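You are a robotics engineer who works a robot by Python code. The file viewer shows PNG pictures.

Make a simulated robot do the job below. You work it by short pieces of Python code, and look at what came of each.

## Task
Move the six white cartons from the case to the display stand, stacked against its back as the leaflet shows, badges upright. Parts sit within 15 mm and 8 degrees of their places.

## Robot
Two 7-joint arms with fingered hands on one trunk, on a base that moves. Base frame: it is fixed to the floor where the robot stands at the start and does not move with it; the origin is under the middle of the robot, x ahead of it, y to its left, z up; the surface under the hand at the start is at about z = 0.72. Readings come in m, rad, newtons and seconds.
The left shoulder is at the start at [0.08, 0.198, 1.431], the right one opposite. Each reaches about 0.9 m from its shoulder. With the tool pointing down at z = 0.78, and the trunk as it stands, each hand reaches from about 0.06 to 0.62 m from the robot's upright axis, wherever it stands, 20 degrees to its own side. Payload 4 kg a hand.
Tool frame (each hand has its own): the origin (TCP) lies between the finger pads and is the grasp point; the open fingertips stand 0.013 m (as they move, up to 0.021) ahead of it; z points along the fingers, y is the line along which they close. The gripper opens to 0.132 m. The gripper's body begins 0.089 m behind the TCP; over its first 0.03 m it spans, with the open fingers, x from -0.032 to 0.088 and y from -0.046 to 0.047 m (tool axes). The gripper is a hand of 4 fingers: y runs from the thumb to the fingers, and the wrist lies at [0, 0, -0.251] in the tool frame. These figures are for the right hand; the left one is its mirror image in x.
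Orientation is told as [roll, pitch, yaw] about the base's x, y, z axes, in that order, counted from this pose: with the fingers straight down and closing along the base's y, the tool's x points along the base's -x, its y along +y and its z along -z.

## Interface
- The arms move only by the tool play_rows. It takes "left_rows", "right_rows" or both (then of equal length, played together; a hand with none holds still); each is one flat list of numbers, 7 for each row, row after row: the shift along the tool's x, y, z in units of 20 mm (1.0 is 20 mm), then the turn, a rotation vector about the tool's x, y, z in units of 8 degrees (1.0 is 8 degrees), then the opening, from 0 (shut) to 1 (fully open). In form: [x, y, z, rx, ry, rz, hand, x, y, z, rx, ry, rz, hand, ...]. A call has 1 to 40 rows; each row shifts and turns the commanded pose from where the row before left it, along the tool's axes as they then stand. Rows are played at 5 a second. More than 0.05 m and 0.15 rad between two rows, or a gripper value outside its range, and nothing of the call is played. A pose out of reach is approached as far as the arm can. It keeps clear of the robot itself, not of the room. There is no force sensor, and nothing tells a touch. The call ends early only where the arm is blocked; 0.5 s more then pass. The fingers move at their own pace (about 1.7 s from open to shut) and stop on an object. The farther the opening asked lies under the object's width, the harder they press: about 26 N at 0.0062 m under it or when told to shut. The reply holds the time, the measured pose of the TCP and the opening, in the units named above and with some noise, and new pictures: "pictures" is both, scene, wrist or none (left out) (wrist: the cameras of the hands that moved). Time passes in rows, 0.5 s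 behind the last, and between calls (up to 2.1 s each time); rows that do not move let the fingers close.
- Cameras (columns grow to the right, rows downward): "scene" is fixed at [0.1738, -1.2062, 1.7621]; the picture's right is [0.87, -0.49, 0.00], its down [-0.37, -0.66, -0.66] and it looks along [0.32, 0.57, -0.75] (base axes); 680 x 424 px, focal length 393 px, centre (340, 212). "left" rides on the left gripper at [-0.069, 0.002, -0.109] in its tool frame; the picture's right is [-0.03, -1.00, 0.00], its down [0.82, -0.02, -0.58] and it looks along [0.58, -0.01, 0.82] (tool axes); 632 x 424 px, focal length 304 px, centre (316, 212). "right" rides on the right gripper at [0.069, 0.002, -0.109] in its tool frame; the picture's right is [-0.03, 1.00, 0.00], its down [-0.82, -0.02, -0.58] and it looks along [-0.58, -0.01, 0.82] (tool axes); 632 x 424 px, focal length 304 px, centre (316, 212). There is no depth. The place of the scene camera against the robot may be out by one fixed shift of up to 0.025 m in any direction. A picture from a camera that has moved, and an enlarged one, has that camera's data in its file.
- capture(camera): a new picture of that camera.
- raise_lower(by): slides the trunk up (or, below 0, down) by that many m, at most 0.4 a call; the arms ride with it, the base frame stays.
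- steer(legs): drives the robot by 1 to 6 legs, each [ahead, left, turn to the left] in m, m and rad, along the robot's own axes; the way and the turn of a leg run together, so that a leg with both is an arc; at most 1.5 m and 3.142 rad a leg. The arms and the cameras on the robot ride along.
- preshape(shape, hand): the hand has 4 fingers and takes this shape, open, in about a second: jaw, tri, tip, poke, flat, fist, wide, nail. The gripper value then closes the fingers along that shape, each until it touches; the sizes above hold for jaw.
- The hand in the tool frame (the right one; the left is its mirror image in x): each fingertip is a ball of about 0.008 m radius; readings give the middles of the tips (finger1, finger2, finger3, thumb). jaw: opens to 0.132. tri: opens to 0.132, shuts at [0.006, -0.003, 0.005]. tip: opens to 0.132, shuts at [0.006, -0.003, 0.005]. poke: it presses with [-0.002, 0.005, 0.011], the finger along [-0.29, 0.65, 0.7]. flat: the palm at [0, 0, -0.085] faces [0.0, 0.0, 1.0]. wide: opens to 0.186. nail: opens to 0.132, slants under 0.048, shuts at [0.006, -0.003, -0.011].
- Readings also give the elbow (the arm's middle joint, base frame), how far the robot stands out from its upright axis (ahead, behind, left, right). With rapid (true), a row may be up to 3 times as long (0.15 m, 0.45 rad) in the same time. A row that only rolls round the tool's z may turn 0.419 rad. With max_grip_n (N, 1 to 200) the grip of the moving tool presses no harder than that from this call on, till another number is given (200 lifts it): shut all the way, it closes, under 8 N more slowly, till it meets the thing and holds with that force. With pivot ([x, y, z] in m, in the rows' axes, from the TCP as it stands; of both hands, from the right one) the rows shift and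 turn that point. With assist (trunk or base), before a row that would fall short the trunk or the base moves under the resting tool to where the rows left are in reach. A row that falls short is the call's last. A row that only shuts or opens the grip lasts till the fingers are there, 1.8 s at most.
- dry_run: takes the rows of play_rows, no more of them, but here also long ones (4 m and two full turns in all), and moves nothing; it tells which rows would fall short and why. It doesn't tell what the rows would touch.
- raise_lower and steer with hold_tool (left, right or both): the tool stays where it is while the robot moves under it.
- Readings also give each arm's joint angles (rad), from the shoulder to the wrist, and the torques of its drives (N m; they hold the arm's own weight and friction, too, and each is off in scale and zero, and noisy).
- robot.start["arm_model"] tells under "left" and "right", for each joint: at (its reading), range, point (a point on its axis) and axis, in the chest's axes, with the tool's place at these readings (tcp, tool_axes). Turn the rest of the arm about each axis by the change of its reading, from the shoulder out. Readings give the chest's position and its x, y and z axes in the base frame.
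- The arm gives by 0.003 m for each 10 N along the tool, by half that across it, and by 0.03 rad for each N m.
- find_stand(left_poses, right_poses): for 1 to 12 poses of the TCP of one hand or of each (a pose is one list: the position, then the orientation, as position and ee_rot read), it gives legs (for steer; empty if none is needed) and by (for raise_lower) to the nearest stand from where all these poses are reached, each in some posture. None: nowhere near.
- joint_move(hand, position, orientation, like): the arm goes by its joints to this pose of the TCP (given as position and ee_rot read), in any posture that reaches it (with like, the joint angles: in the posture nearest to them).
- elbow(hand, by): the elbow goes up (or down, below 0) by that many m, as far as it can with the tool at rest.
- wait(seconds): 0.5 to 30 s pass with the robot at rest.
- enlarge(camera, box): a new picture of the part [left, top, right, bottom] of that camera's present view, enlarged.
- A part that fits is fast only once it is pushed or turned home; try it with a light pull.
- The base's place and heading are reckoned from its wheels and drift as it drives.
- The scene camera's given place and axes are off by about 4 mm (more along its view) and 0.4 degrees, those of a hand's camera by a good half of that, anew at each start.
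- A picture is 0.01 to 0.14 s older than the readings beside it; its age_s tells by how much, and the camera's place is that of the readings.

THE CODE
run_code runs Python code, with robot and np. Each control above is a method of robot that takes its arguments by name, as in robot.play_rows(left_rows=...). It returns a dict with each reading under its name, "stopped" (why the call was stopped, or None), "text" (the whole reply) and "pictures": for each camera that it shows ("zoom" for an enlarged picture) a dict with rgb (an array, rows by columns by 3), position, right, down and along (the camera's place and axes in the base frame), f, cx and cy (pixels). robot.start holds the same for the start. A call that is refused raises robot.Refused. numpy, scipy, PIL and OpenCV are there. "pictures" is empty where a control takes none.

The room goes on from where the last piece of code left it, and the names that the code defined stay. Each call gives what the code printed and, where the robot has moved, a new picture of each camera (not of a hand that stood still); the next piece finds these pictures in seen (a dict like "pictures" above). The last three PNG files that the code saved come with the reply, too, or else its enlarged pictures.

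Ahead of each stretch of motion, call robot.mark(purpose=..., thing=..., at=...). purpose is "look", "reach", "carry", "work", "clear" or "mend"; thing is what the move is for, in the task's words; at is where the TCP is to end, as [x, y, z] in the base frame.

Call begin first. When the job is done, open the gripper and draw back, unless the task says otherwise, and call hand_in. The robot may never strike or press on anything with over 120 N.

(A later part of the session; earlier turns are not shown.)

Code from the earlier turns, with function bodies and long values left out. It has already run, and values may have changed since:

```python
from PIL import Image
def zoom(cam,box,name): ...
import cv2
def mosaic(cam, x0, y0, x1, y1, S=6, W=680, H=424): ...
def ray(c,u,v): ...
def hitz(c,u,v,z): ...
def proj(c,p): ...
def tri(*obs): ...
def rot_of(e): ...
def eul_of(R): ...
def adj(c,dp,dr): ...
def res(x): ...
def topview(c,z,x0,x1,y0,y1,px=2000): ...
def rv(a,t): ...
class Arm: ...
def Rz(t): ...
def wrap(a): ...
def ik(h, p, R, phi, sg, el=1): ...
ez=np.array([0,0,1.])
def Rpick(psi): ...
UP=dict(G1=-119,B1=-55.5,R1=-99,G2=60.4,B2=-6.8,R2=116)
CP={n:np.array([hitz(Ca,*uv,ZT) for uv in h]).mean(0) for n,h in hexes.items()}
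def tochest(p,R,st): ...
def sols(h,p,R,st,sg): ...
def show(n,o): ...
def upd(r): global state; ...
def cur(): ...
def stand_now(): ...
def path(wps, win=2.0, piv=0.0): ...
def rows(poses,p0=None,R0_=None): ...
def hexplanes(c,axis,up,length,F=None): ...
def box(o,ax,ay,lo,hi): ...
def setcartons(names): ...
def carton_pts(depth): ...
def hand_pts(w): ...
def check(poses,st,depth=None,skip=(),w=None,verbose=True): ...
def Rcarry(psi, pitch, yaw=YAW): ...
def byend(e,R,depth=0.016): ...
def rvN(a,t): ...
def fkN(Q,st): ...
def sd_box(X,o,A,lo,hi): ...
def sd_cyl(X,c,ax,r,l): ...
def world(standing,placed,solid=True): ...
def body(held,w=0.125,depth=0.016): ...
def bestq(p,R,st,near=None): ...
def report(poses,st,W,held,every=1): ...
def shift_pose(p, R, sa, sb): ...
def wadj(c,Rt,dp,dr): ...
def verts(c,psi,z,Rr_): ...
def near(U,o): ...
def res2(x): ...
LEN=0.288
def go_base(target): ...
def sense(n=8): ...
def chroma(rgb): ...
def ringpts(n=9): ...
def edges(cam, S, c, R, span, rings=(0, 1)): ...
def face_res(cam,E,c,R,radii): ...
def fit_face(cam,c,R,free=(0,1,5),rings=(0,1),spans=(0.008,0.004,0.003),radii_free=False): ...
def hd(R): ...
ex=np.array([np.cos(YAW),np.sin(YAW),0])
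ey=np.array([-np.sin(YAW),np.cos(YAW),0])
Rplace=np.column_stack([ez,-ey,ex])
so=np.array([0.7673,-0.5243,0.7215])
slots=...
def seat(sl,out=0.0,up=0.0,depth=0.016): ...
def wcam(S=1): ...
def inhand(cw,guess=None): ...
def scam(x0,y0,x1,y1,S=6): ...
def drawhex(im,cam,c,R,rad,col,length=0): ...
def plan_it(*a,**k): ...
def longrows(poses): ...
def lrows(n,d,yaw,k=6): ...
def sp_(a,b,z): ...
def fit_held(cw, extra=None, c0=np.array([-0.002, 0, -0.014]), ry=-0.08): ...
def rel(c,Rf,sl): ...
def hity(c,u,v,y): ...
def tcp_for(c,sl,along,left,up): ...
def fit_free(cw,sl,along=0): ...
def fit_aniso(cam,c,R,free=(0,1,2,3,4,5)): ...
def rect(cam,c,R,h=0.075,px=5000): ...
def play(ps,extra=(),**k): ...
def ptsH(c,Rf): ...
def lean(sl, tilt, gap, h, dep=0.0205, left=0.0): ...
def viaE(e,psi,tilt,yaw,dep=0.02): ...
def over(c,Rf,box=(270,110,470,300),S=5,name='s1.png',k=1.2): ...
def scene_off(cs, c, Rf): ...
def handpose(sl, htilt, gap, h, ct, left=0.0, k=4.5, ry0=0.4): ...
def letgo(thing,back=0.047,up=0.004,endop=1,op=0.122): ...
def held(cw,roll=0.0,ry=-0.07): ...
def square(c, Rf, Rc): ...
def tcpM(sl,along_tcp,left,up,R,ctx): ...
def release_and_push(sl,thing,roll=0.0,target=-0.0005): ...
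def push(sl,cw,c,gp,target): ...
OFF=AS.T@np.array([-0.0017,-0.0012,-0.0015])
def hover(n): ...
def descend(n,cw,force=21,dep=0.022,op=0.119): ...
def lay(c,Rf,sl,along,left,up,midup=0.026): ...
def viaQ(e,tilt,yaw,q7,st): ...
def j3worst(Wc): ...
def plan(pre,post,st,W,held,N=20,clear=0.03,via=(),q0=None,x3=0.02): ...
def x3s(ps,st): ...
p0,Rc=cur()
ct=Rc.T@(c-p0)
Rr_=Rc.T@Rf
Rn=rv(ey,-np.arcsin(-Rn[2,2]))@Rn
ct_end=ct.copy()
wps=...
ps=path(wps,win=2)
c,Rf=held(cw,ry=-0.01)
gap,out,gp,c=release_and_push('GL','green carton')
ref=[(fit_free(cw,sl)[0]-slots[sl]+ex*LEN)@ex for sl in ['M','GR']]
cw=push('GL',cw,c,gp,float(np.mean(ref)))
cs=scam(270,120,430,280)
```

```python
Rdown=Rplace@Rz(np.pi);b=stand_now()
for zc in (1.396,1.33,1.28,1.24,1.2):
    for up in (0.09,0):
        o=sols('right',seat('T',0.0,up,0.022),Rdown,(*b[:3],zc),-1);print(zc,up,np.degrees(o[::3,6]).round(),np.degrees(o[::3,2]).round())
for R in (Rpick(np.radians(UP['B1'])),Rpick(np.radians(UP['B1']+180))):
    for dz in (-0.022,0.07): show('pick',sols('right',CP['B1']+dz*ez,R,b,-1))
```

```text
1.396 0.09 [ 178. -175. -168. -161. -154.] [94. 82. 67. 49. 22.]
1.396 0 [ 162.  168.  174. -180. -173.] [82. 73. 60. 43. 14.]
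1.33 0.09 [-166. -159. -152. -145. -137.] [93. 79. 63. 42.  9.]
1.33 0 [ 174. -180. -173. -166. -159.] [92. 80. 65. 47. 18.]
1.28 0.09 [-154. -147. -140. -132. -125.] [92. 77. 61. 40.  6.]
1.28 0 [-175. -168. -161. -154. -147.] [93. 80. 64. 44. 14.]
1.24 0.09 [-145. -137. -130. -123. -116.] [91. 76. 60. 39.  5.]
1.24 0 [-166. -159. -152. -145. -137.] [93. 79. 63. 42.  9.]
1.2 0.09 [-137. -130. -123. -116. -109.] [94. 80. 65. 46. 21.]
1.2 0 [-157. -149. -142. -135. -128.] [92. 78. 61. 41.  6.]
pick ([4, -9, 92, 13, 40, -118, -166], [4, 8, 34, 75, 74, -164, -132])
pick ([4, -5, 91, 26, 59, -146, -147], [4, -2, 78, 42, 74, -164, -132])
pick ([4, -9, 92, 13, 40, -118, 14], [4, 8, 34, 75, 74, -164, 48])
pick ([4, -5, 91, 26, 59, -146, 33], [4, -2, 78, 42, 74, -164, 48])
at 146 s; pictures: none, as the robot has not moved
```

```python
st=stand_now();W=world(['B1'],['L','M','R','GR','GL'])
Rg=Rpick(np.radians(UP['B1']+180));hv=(CP['B1']+0.065*ez-0.003*Rg[:,0],Rg)
p0,Rc=cur();pa=p0-0.02*ex+0.004*ez;pb=p0-0.028*ex+0.03*ez
mid,Q=plan([(pa,Rc),(pb,Rc)],[hv],st,W,False,N=14,clear=0.04,x3=0.025)
ps=path([(p0,Rc,gp),(pa,Rc,gp,0.02,0.1),(pb,Rc,0.8,0.035,0.1)]+[(p,R,1,0.04,0.135) for p,R in mid+[hv]],win=2.2);report(ps,st,W,False);print(x3s(ps,st))
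print(robot.dry_run(right_rows=rows(ps))['text'])
```

```text
cost 2.522
0 [ 0.463 -0.452  0.892] end  tilt 89 clr 0.003 sGR n=11 [75, -27, 48, 33, 130, -77, -18]
1 [ 0.452 -0.452  0.901] end  tilt 89 clr 0.014 sGR n=12 [78, -30, 49, 37, 128, -78, -15]
2 [ 0.438 -0.448  0.923] end  tilt 88 clr 0.028 sGR n=13 [81, -38, 60, 36, 125, -81, -13]
3 [ 0.43  -0.442  0.946] end  tilt 86 clr 0.034 sGR n=15 [83, -43, 64, 44, 119, -84, -9]
4 [ 0.428 -0.434  0.961] end  tilt 83 clr 0.038 sGR n=14 [84, -45, 64, 51, 114, -87, -6]
5 [ 0.432 -0.427  0.971] end  tilt 79 clr 0.039 sGL n=14 [83, -44, 61, 59, 109, -91, -2]
6 [ 0.438 -0.419  0.979] end  tilt 76 clr 0.038 sGL n=13 [81, -44, 64, 60, 105, -94, -1]
7 [ 0.445 -0.41   0.986] end  tilt 72 clr 0.042 sGL n=13 [78, -43, 65, 61, 102, -98, 1]
8 [ 0.454 -0.4    0.992] end  tilt 68 clr 0.048 sGL n=13 [75, -38, 61, 67, 100, -103, 6]
9 [ 0.463 -0.39   0.998] end  tilt 64 clr 0.056 sGL n=13 [72, -35, 61, 68, 97, -107, 9]
10 [ 0.473 -0.379  1.004] end  tilt 59 clr 0.065 sGL n=13 [68, -32, 61, 69, 96, -112, 12]
11 [ 0.483 -0.367  1.01 ] end  tilt 55 clr 0.076 sGL n=13 [64, -28, 60, 70, 95, -117, 15]
12 [ 0.493 -0.354  1.016] end  tilt 50 clr 0.081 sGL n=13 [59, -26, 65, 66, 93, -121, 17]
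13 [ 0.503 -0.339  1.022] end  tilt 46 clr 0.086 sGL n=13 [54, -22, 62, 67, 92, -127, 22]
14 [ 0.513 -0.322  1.028] end  tilt 41 clr 0.095 sGL n=14 [49, -17, 60, 69, 93, -134, 27]
15 [ 0.521 -0.302  1.035] end  tilt 35 clr 0.080 B1 n=13 [44, -15, 63, 66, 91, -139, 30]
16 [ 0.529 -0.28   1.042] end  tilt 30 clr 0.061 B1 n=11 [37, -16, 71, 59, 86, -140, 29]
17 [ 0.535 -0.257  1.049] end  tilt 24 clr 0.048 B1 n=8 [31, -13, 72, 57, 84, -145, 33]
18 [ 0.54  -0.231  1.057] end  tilt 18 clr 0.045 B1 n=7 [24, -13, 77, 51, 78, -146, 33]
19 [ 0.544 -0.205  1.064] end  tilt 12 clr 0.043 B1 n=6 [17, -10, 81, 46, 73, -149, 35]
20 [ 0.547 -0.178  1.072] end  tilt 6 clr 0.042 B1 n=5 [10, -8, 86, 36, 65, -147, 33]
21 [ 0.549 -0.159  1.077] end  tilt 1 clr 0.047 B1 n=5 [6, -5, 86, 33, 63, -150, 36]
22 [ 0.549 -0.152  1.079] end  tilt 0 clr 0.049 B1 n=5 [4, -4, 85, 33, 63, -151, 37]
[0.059, 0.06, 0.062, 0.064, 0.064, 0.062, 0.058, 0.052, 0.046, 0.04, 0.034, 0.03, 0.026, 0.024, 0.024, 0.024, 0.025, 0.028, 0.033, 0.04, 0.051, 0.06, 0.064]
every row is in reach
right fingertips at the last pose, as now bent (base frame): [[0.577, -0.112, 1.075], [0.597, -0.141, 1.074], [0.523, -0.193, 1.074], [0.503, -0.163, 1.075]]
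at 146 s; pictures: scene
```

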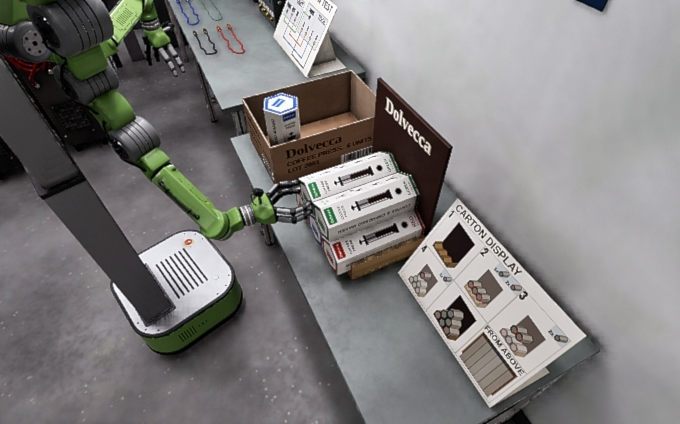

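```python
psReach=ps
g=CP['B1']-0.022*ez-0.003*Rg[:,0]
W=world([],['L','M','R','GR','GL'],solid=False)
pre=[(g+0.03*ez,Rg),(g+0.06*ez,Rg)];V=(seat('T',0.022,0.215,0.022)+OFF,Rdown)
vs=[viaQ((0.72,-0.10,0.92),22,10,10,st),viaQ((0.78,-0.12,1.03),45,25,-40,st),viaQ((0.73,-0.27,1.12),70,30,-100,st)]
mid,Q=plan(pre,[V],st,W,True,N=19,clear=0.04,via=vs,x3=0.024)
wps=[(g,Rg,0),(*pre[0],0,0.02,0.1)]+[(p,R,0,0.036,0.12) for p,R in pre[1:]+mid[:-2]]+[(p,R,0,0.022,0.08) for p,R in mid[-2:]+[V]]
ps=path(wps,win=2.4);report(ps,st,W,True);print([round(float(-R[2,0]),2) for p,R,g_ in ps]);print(x3s(ps,st))
print(robot.dry_run(right_rows=longrows(psReach[2::3]+[psReach[-1],(g,Rg,0)]+ps[1::2]+[ps[-1]]))['text'])
```

```text
via [   1.    2.   77.   51.   52. -138.   14.]
via [  22.   -7.   65.   86.   71. -130.  -38.]
via [  68.   -8.   46.   94.  115. -124.  -95.]
cost 8.723
0 [ 0.549 -0.152  0.996] end [ 0.549 -0.152  0.724] tilt 0 clr 0.004 table n=12 [4, -5, 69, 44, 53, -138, 26]
1 [ 0.549 -0.152  1.009] end [ 0.549 -0.152  0.737] tilt 0 clr 0.014 caseF n=11 [4, -6, 74, 40, 53, -138, 26]
2 [ 0.551 -0.152  1.034] end [ 0.552 -0.15   0.762] tilt 0 clr 0.016 caseF n=9 [4, -6, 79, 37, 55, -141, 29]
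3 [ 0.557 -0.151  1.064] end [ 0.566 -0.141  0.792] tilt 3 clr 0.027 caseF n=7 [5, -5, 81, 38, 60, -146, 32]
4 [ 0.565 -0.154  1.093] end [ 0.59  -0.129  0.823] tilt 7 clr 0.035 caseR n=5 [7, -5, 83, 40, 64, -147, 30]
5 [ 0.57  -0.163  1.115] end [ 0.611 -0.122  0.85 ] tilt 12 clr 0.041 caseR n=5 [10, -6, 84, 44, 69, -148, 26]
6 [ 0.571 -0.176  1.133] end [ 0.626 -0.121  0.872] tilt 17 clr 0.040 caseR n=5 [14, -7, 83, 50, 75, -150, 22]
7 [ 0.57  -0.19   1.147] end [ 0.639 -0.123  0.892] tilt 21 clr 0.040 caseR n=5 [17, -9, 84, 53, 78, -149, 14]
8 [ 0.567 -0.205  1.159] end [ 0.649 -0.128  0.912] tilt 24 clr 0.039 caseR n=5 [21, -12, 85, 56, 81, -148, 6]
9 [ 0.564 -0.221  1.17 ] end [ 0.659 -0.135  0.931] tilt 28 clr 0.038 caseR n=5 [25, -13, 85, 60, 85, -148, -1]
10 [ 0.559 -0.24   1.18 ] end [ 0.668 -0.145  0.95 ] tilt 32 clr 0.037 caseR n=6 [29, -12, 78, 69, 93, -152, -3]
11 [ 0.552 -0.26   1.189] end [ 0.676 -0.16   0.969] tilt 36 clr 0.038 caseR n=7 [34, -15, 81, 70, 93, -147, -15]
12 [ 0.544 -0.283  1.197] end [ 0.684 -0.18   0.988] tilt 40 clr 0.033 caseR n=7 [39, -15, 77, 76, 98, -147, -22]
13 [ 0.534 -0.308  1.202] end [ 0.691 -0.204  1.006] tilt 44 clr 0.042 caseR n=9 [45, -15, 72, 83, 102, -146, -29]
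14 [ 0.523 -0.332  1.206] end [ 0.698 -0.232  1.023] tilt 48 clr 0.061 caseR n=12 [51, -13, 64, 91, 105, -144, -36]
15 [ 0.51  -0.356  1.208] end [ 0.703 -0.262  1.04 ] tilt 52 clr 0.055 back n=14 [57, -14, 61, 96, 105, -139, -46]
16 [ 0.497 -0.378  1.208] end [ 0.708 -0.295  1.058] tilt 56 clr 0.043 back n=14 [62, -18, 60, 98, 103, -132, -59]
17 [ 0.485 -0.4    1.207] end [ 0.712 -0.329  1.076] tilt 61 clr 0.035 back n=14 [67, -20, 57, 101, 102, -125, -70]
18 [ 0.475 -0.42   1.205] end [ 0.717 -0.364  1.095] tilt 66 clr 0.034 back n=14 [72, -25, 57, 102, 100, -117, -83]
19 [ 0.467 -0.44   1.203] end [ 0.722 -0.4    1.115] tilt 71 clr 0.033 back n=15 [75, -31, 61, 98, 98, -107, -96]
20 [ 0.464 -0.457  1.2  ] end [ 0.726 -0.431  1.133] tilt 76 clr 0.035 back n=14 [78, -33, 59, 98, 98, -100, -106]
21 [ 0.463 -0.471  1.198] end [ 0.731 -0.458  1.149] tilt 80 clr 0.036 back n=14 [79, -35, 60, 95, 98, -93, -115]
22 [ 0.466 -0.484  1.195] end [ 0.736 -0.482  1.164] tilt 83 clr 0.034 back n=13 [79, -37, 61, 92, 98, -86, -123]
23 [ 0.472 -0.496  1.193] end [ 0.743 -0.505  1.178] tilt 87 clr 0.026 back n=13 [79, -38, 62, 88, 100, -80, -131]
24 [ 0.476 -0.505  1.192] end [ 0.748 -0.52   1.188] tilt 89 clr 0.020 back n=13 [78, -37, 61, 86, 100, -76, -136]
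25 [ 0.478 -0.507  1.191] end [ 0.75  -0.524  1.191] tilt 90 clr 0.018 back n=14 [78, -36, 59, 87, 101, -75, -137]
[-0.0, -0.0, -0.0, -0.01, -0.02, -0.02, 0.01, 0.04, 0.1, 0.16, 0.24, 0.33, 0.42, 0.52, 0.61, 0.7, 0.77, 0.84, 0.89, 0.94, 0.96, 0.98, 0.99, 1.0, 1.0, 1.0]
[0.054, 0.054, 0.056, 0.058, 0.057, 0.053, 0.048, 0.043, 0.038, 0.034, 0.03, 0.027, 0.024, 0.023, 0.023, 0.024, 0.027, 0.032, 0.038, 0.045, 0.049, 0.051, 0.052, 0.051, 0.05, 0.049]
every row is in reach
right fingertips at the last pose, as now bent (base frame): [[0.488, -0.463, 1.172], [0.488, -0.463, 1.208], [0.483, -0.553, 1.208], [0.483, -0.553, 1.172]]
at 146 s; pictures: scene
```

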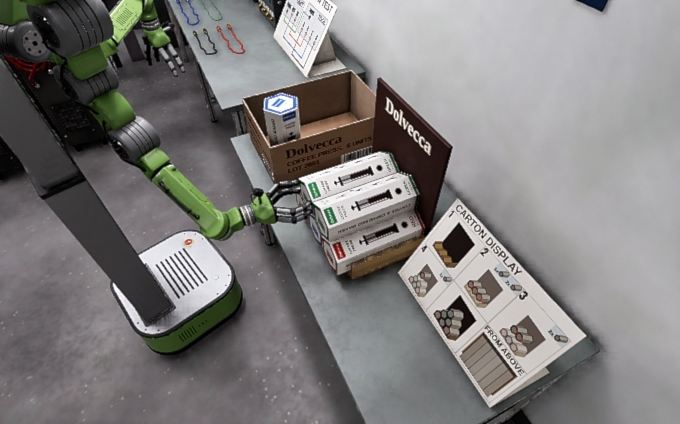

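```python
midC,VC=mid,V
robot.mark(purpose='reach',thing='blue carton',at=[float(v) for v in hv[0]])
r=play(psReach)
cw=wcam(2);Image.fromarray(cw['rgb']).save('w1.png')
c,Rg2,k,e,_=fit_face(cw,CP['B1'],Rpick(np.radians(UP['B1']+180)));print(c-CP['B1'],round(hd(Rg2)-UP['B1']-180,2),k,round(e,3));assert k>90 and e<0.25
g2=c-0.022*ez-0.003*Rg2[:,0];p0,Rc=cur();go=0.119/0.132
ps=path([(p0,Rc,1),(g2+0.05*ez,Rg2,go,0.025,0.1),(g2,Rg2,go,0.018,0.1)],win=2)
robot.mark(purpose='reach',thing='blue carton',at=[float(v) for v in g2])
r=play(ps,[0,0,0,0,0,0,0]*4,max_grip_n=21);print(r['right_fingertips'])
cw=wcam(2);Image.fromarray(cw['rgb'][::2,::2]).save('w2.png');print('gripped',fit_aniso(cw,c,Rg2,(0,1,2,5)));c,Rf=held(cw,ry=0)
```

```text
t 151.1 stopped None | p [0.5481, -0.1509, 1.0796] rot [0.001, 0.002, -0.964] w 0.1319
   q [4.0, -5.0, 86.0, 33.0, 63.0, -151.0, 37.0] tau [0.49, 11.24, 12.8, 5.24, 0.08, 0.09, -0.02] base [-0.0179, -0.0423, 0.216] chest [-0.0176, -0.0408, 1.3952]
[-0.0003 -0.0021  0.    ] -0.2 108 0.164
t 154.5 stopped None | p [0.5523, -0.1547, 0.9911] rot [-0.003, 0.0, -0.966] w 0.1006
   q [4.0, -5.0, 70.0, 43.0, 52.0, -138.0, 26.0] tau [-0.02, 11.38, 12.5, 5.68, -0.11, 0.11, -0.06] base [-0.0179, -0.0423, 0.216] chest [-0.0173, -0.0413, 1.3923]
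[[0.0183, 0.0569, 0.0061], [-0.0183, 0.0572, 0.0061], [-0.0187, -0.0575, 0.0049], [0.0174, -0.0584, 0.0065]]
gripped (array([-0.0011,  0.0007, -0.0006, -0.0025, -0.0141]), np.float64(0.106342172078739), 108)
held [ 0.0057 -0.0001 -0.0227] [-0.17  0.58  0.07] [1.005  0.9834] score 0.14
at 154 s; pictures: scene, right, w1.png, w2.png
```

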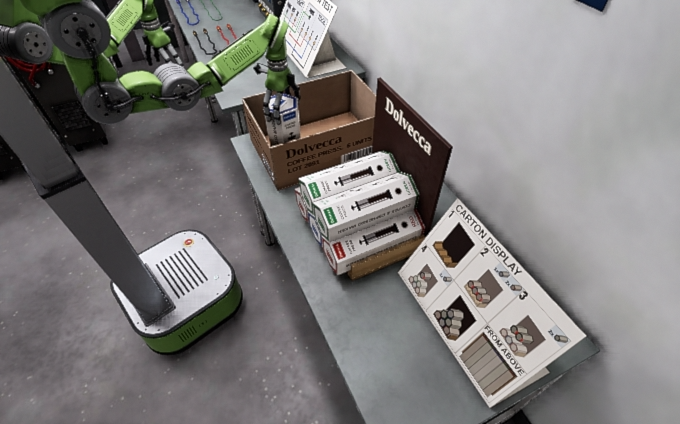

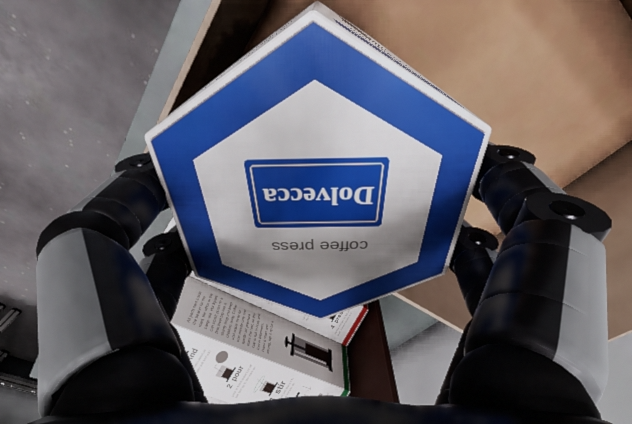

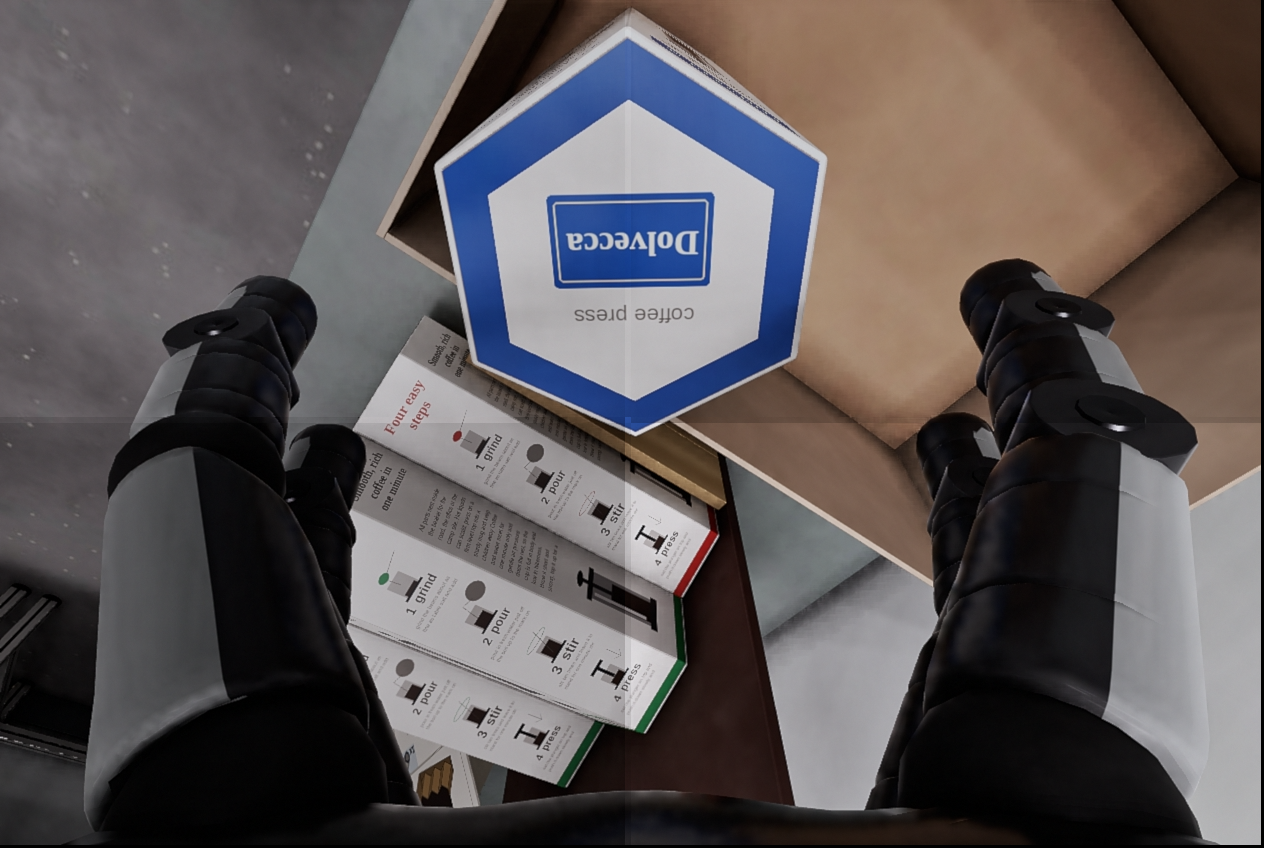

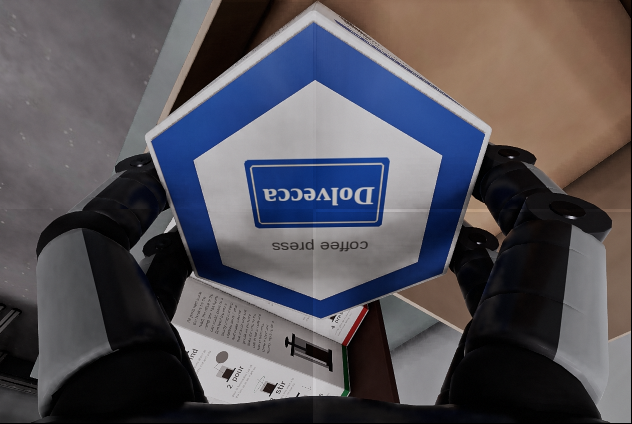

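```python
p0,Rc=cur();d0=p0-g
M_=[(p+d0*max(0,1-i/6),R) for i,(p,R) in enumerate(midC)]
wps=[(p0,Rc,0),(p0+0.03*ez,Rc,0,0.02,0.1),(p0+0.06*ez,Rc,0,0.036,0.1)]+[(p,R,0,0.036,0.12) for p,R in M_[:-2]]+[(p,R,0,0.022,0.08) for p,R in M_[-2:]+[VC]]
ps=path(wps,win=2.4)
robot.mark(purpose='carry',thing='blue carton',at=[float(v) for v in seat('T',0,0,0.022)])
r=play(ps)
cw=wcam(2);Image.fromarray(cw['rgb']).save('w1.png');c,Rf=held(cw,ry=0.08);Rf=Rf@Rz(np.pi);rel(c,Rf,'T')
cs=over(c,Rf,(260,60,460,260),5,k=1.2)
```

```text
t 160.8 stopped None | p [0.4757, -0.5094, 1.1906] rot [0.658, -1.563, -0.72] w 0.0993
   q [78.0, -23.0, 39.0, 102.0, 98.0, -78.0, -127.0] tau [0.39, 7.62, 12.23, 7.64, 2.19, 2.07, 0.02] base [-0.0179, -0.0423, 0.216] chest [-0.0172, -0.0436, 1.3884]
held [ 0.0036  0.0003 -0.0227] [-0.18  4.82  0.13] [1.0049 0.9843] score 0.20
front (along,left,up) [-25.9  -3.7 212.9] far [-27.1  -2.5 186.9] roll -0.39
at 161 s; pictures: scene, right, w1.png, s1.png
```

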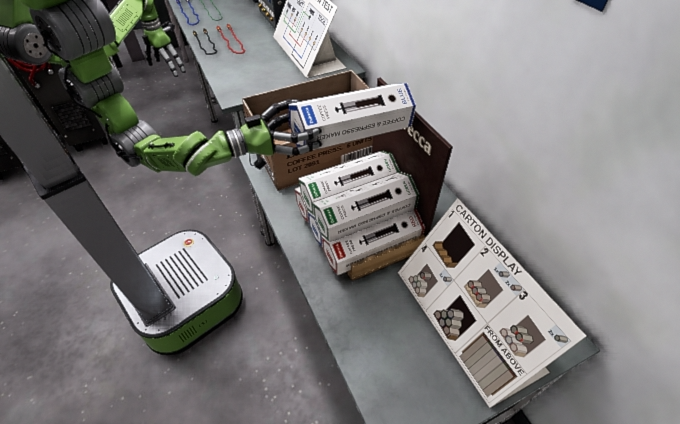

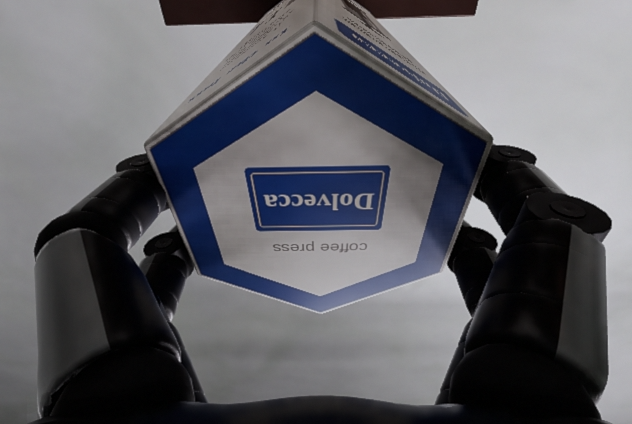

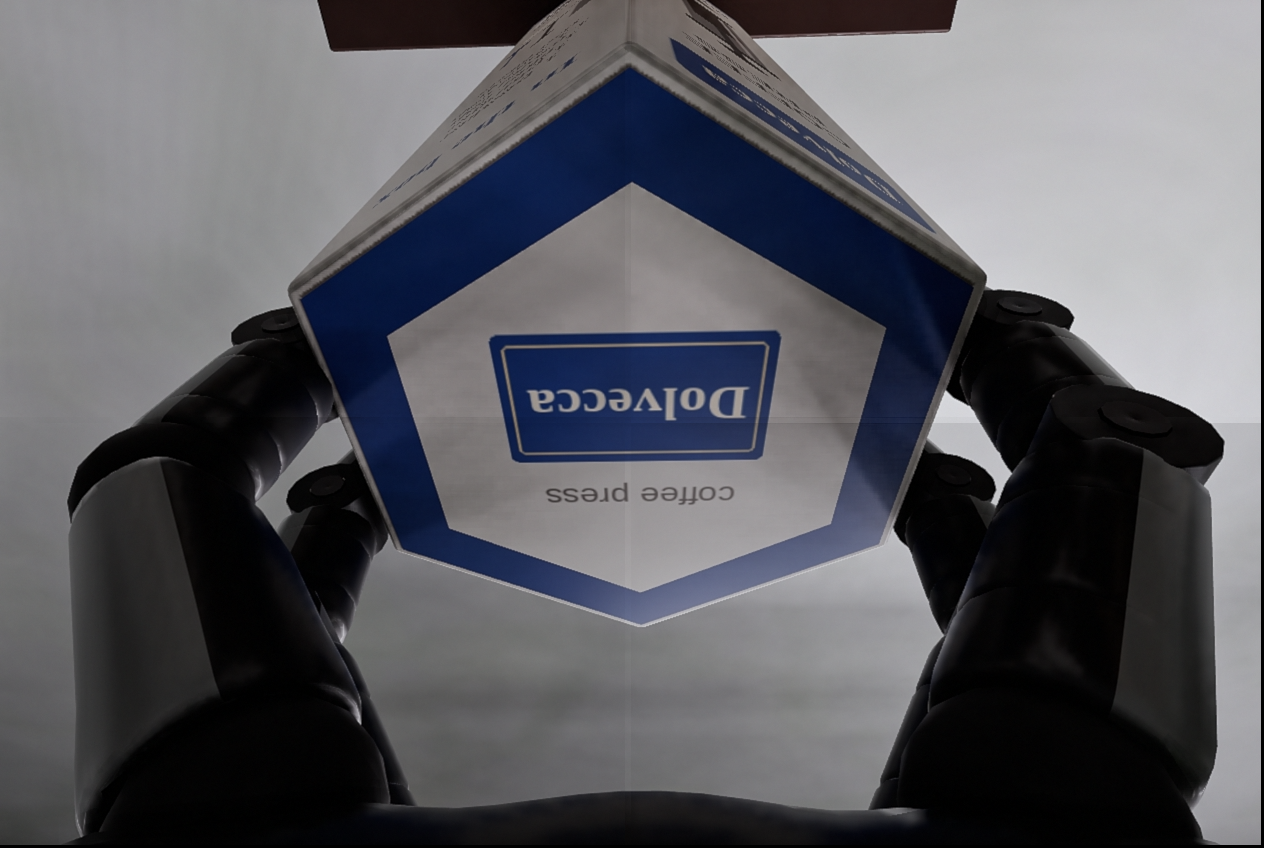

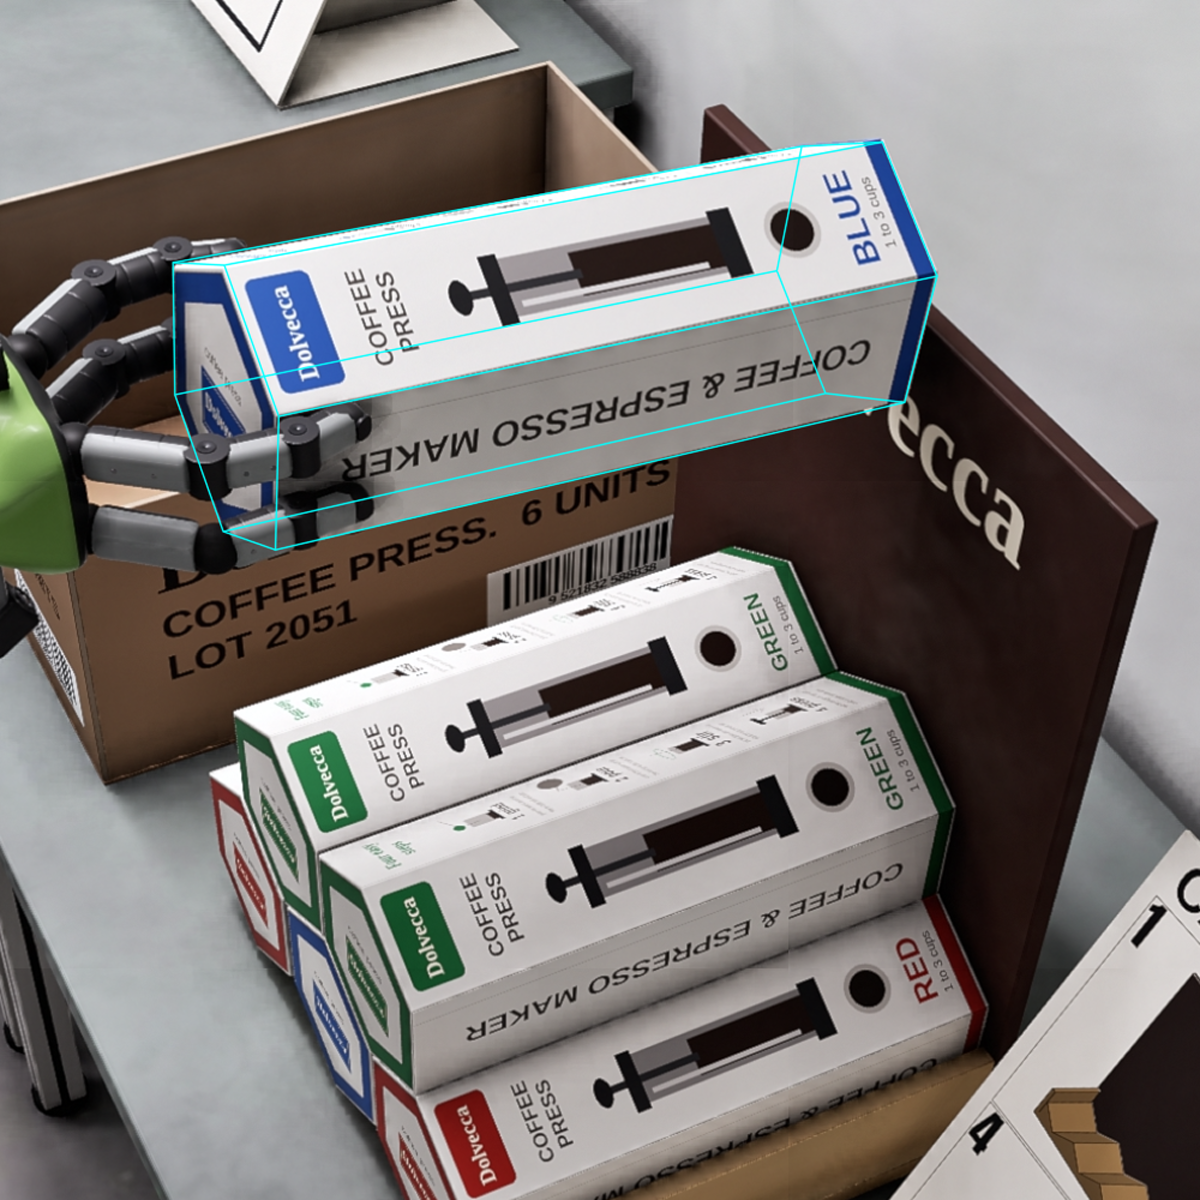

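```python
r=upd(robot.raise_lower(by=-0.145))
cw=wcam(2);c,Rf=held(cw,ry=0.08);Rf=Rf@Rz(np.pi);rel(c,Rf,'T')
assert r['stopped'] is None and 0.02<(c+LEN*Rf[:,2]-slots['T'])[2]<0.06
lay(c,Rf,'T',-0.002,-0.001,0.0005)
cw=wcam(2);Image.fromarray(cw['rgb']).save('w1.png');c,Rf=held(cw,ry=0.01);Rf=Rf@Rz(np.pi);rel(c,Rf,'T')
cs=scam(270,110,440,280);Image.fromarray(cv2.resize(cs['rgb'],None,fx=1.25,fy=1.25,interpolation=cv2.INTER_CUBIC)).save('s1.png')
```

```text
t 163.0 stopped None | p [0.4739, -0.5089, 1.0468] rot [0.684, -1.562, -0.745] w 0.0993
   q [78.0, -22.0, 36.0, 104.0, 98.0, -78.0, -127.0] tau [-0.46, 7.79, 11.47, 7.96, 2.17, 2.28, -0.02] base [-0.0179, -0.0423, 0.216] chest [-0.018, -0.0421, 1.2472]
held [ 0.0034  0.0004 -0.0229] [-0.12  4.79 -0.02] [1.0049 0.9843] score 0.15
front (along,left,up) [-27.5  -2.8  68. ] far [-28.7  -1.7  42. ] roll -0.29
hand pitch -1.2867163761791396e-06
t 165.0 stopped None | p [0.4991, -0.5074, 0.983] rot [-2.952, -1.545, 2.887] w 0.0992
   q [74.0, -19.0, 28.0, 97.0, 101.0, -69.0, -143.0] tau [-0.18, 4.7, 7.12, 4.91, -0.05, 0.56, -0.08] base [-0.018, -0.0422, 0.216] chest [-0.0185, -0.0419, 1.2469]
held [ 0.0048  0.0003 -0.0225] [-0.31  1.85  0.11] [1.005  0.9835] score 0.14
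front (along,left,up) [-2.2 -0.8  2.8] far [-2.2 -0.1  0.8] roll 0.18
at 165 s; pictures: scene, right, left, w1.png, s1.png
```

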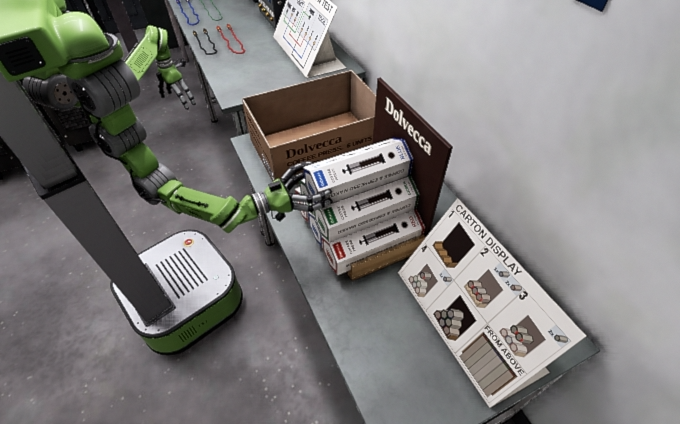

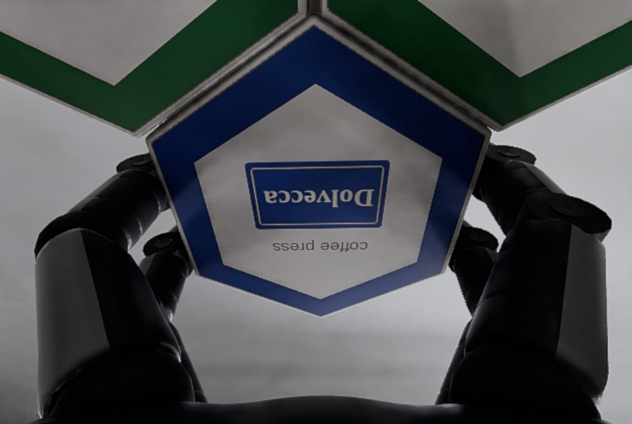

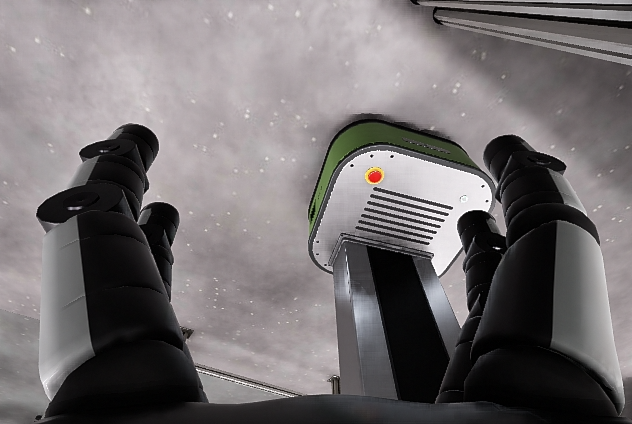

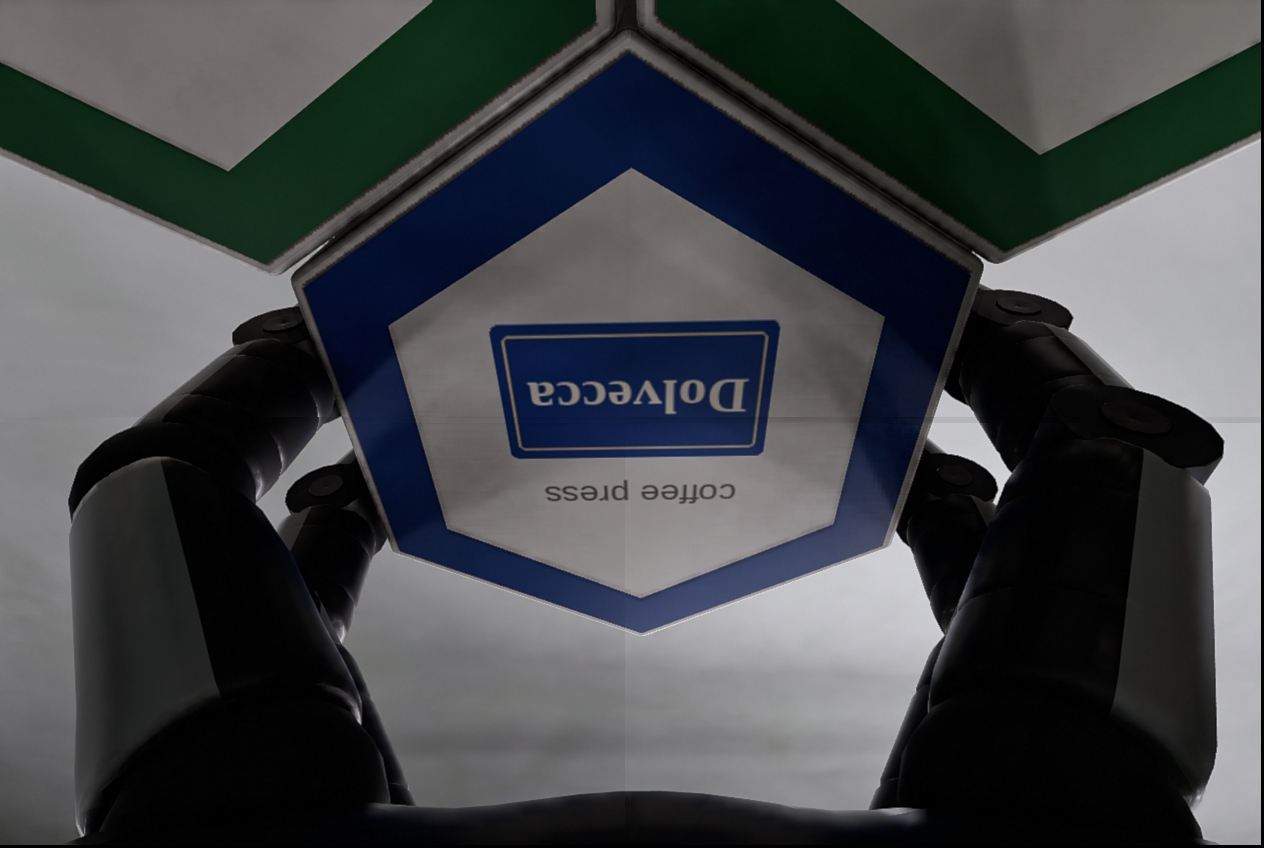

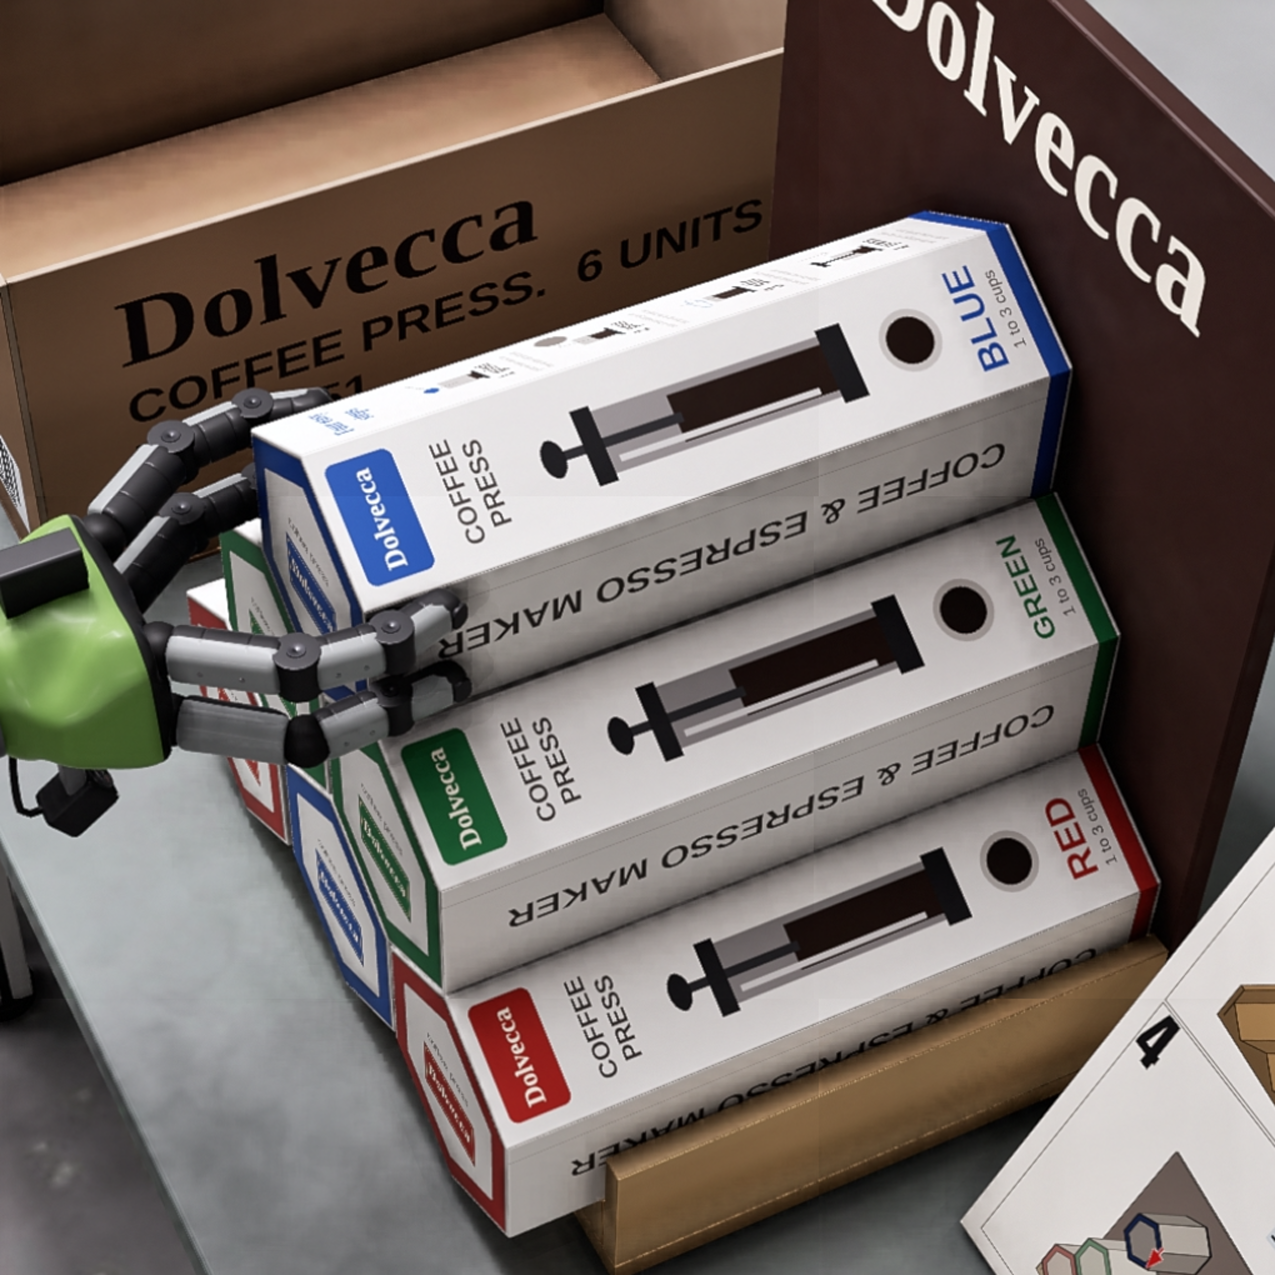

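```python
p0,Rc=cur();pa=p0+0.001*ex-0.0015*ez;go=0.121/0.132
pe=pa-0.125*ex-0.05*ey-0.01*ez
robot.mark(purpose='clear',thing='blue carton',at=[float(v) for v in pe])
ps=[(pa,Rc,0),(pa,Rc,go)]+path([(pa,Rc,go),(pa-0.055*ex+0.002*ez,Rc,1,0.022,0.1),(pe,Rc,1,0.03,0.1)],win=2)
print(x3s(ps,stand_now()))
r=play(ps)
cw=wcam(2);Image.fromarray(cw['rgb'][::-1,::-1]).save('w1.png');fit_free(cw,'T')
cs=scam(270,110,440,290);im=cs['rgb'].copy()
for sl in slots:
    c,Rf,k,e,_=fit_face(cs,slots[sl]-ex*LEN,Rplace,free=(1,2,5),spans=(0.008,0.005));print(sl,k,round(e,2),end=' ');rel(c,Rf,sl)
Image.fromarray(cv2.resize(im,None,fx=1.25,fy=1.25,interpolation=cv2.INTER_CUBIC)).save('s1.png')
a=np.arange(1.06,0.71,-1/3000);b_=np.arange(0.19,-0.19,-1/3000);Z,Y=np.meshgrid(a,b_,indexing='ij')
X=so-ex*LEN+Y[...,None]*ey+(Z-so[2])[...,None]*ez;uv=proj(cs,X).astype(np.float32)-.5
Image.fromarray(cv2.remap(cs['rgb'],uv[...,0],uv[...,1],cv2.INTER_CUBIC)).save('s2.png')
```

```text
[0.043, 0.043, 0.044, 0.048, 0.056, 0.066, 0.078, 0.089, 0.096, 0.098]
t 169.1 stopped None | p [0.3729, -0.5503, 0.9713] rot [-2.862, -1.562, 2.793] w 0.1303
   q [98.0, -18.0, 28.0, 95.0, 119.0, -99.0, -135.0] tau [-0.44, 5.66, 8.19, 5.92, 0.93, 0.81, -0.02] base [-0.0179, -0.0423, 0.216] chest [-0.019, -0.0424, 1.2464]
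T 108 0.059 front (along,left,up) [-1.6  1.3  2.9] far [-1.6  1.3  2.9] roll 0.03
L 91 0.51 front (along,left,up) [-2.6 -0.6 -0. ] far [-2.6 -0.6 -0. ] roll 1.55
M 100 0.55 front (along,left,up) [-1.5 -0.7  0. ] far [-1.5 -0.7  0. ] roll 0.3
R 108 0.52 front (along,left,up) [-1.3 -0.5 -0. ] far [-1.3 -0.5 -0. ] roll 0.38
GL 87 0.58 front (along,left,up) [-1.5  1.1  0. ] far [-1.5  1.1  0. ] roll 0.59
GR 103 0.74 front (along,left,up) [-0.6  0.6 -0. ] far [-0.6  0.6 -0. ] roll 0.33
T 108 0.3 front (along,left,up) [-0.6  2.2 -0. ] far [-0.6  2.2 -0. ] roll 0.34
at 169 s; pictures: scene, right, w1.png, s1.png, s2.png
```

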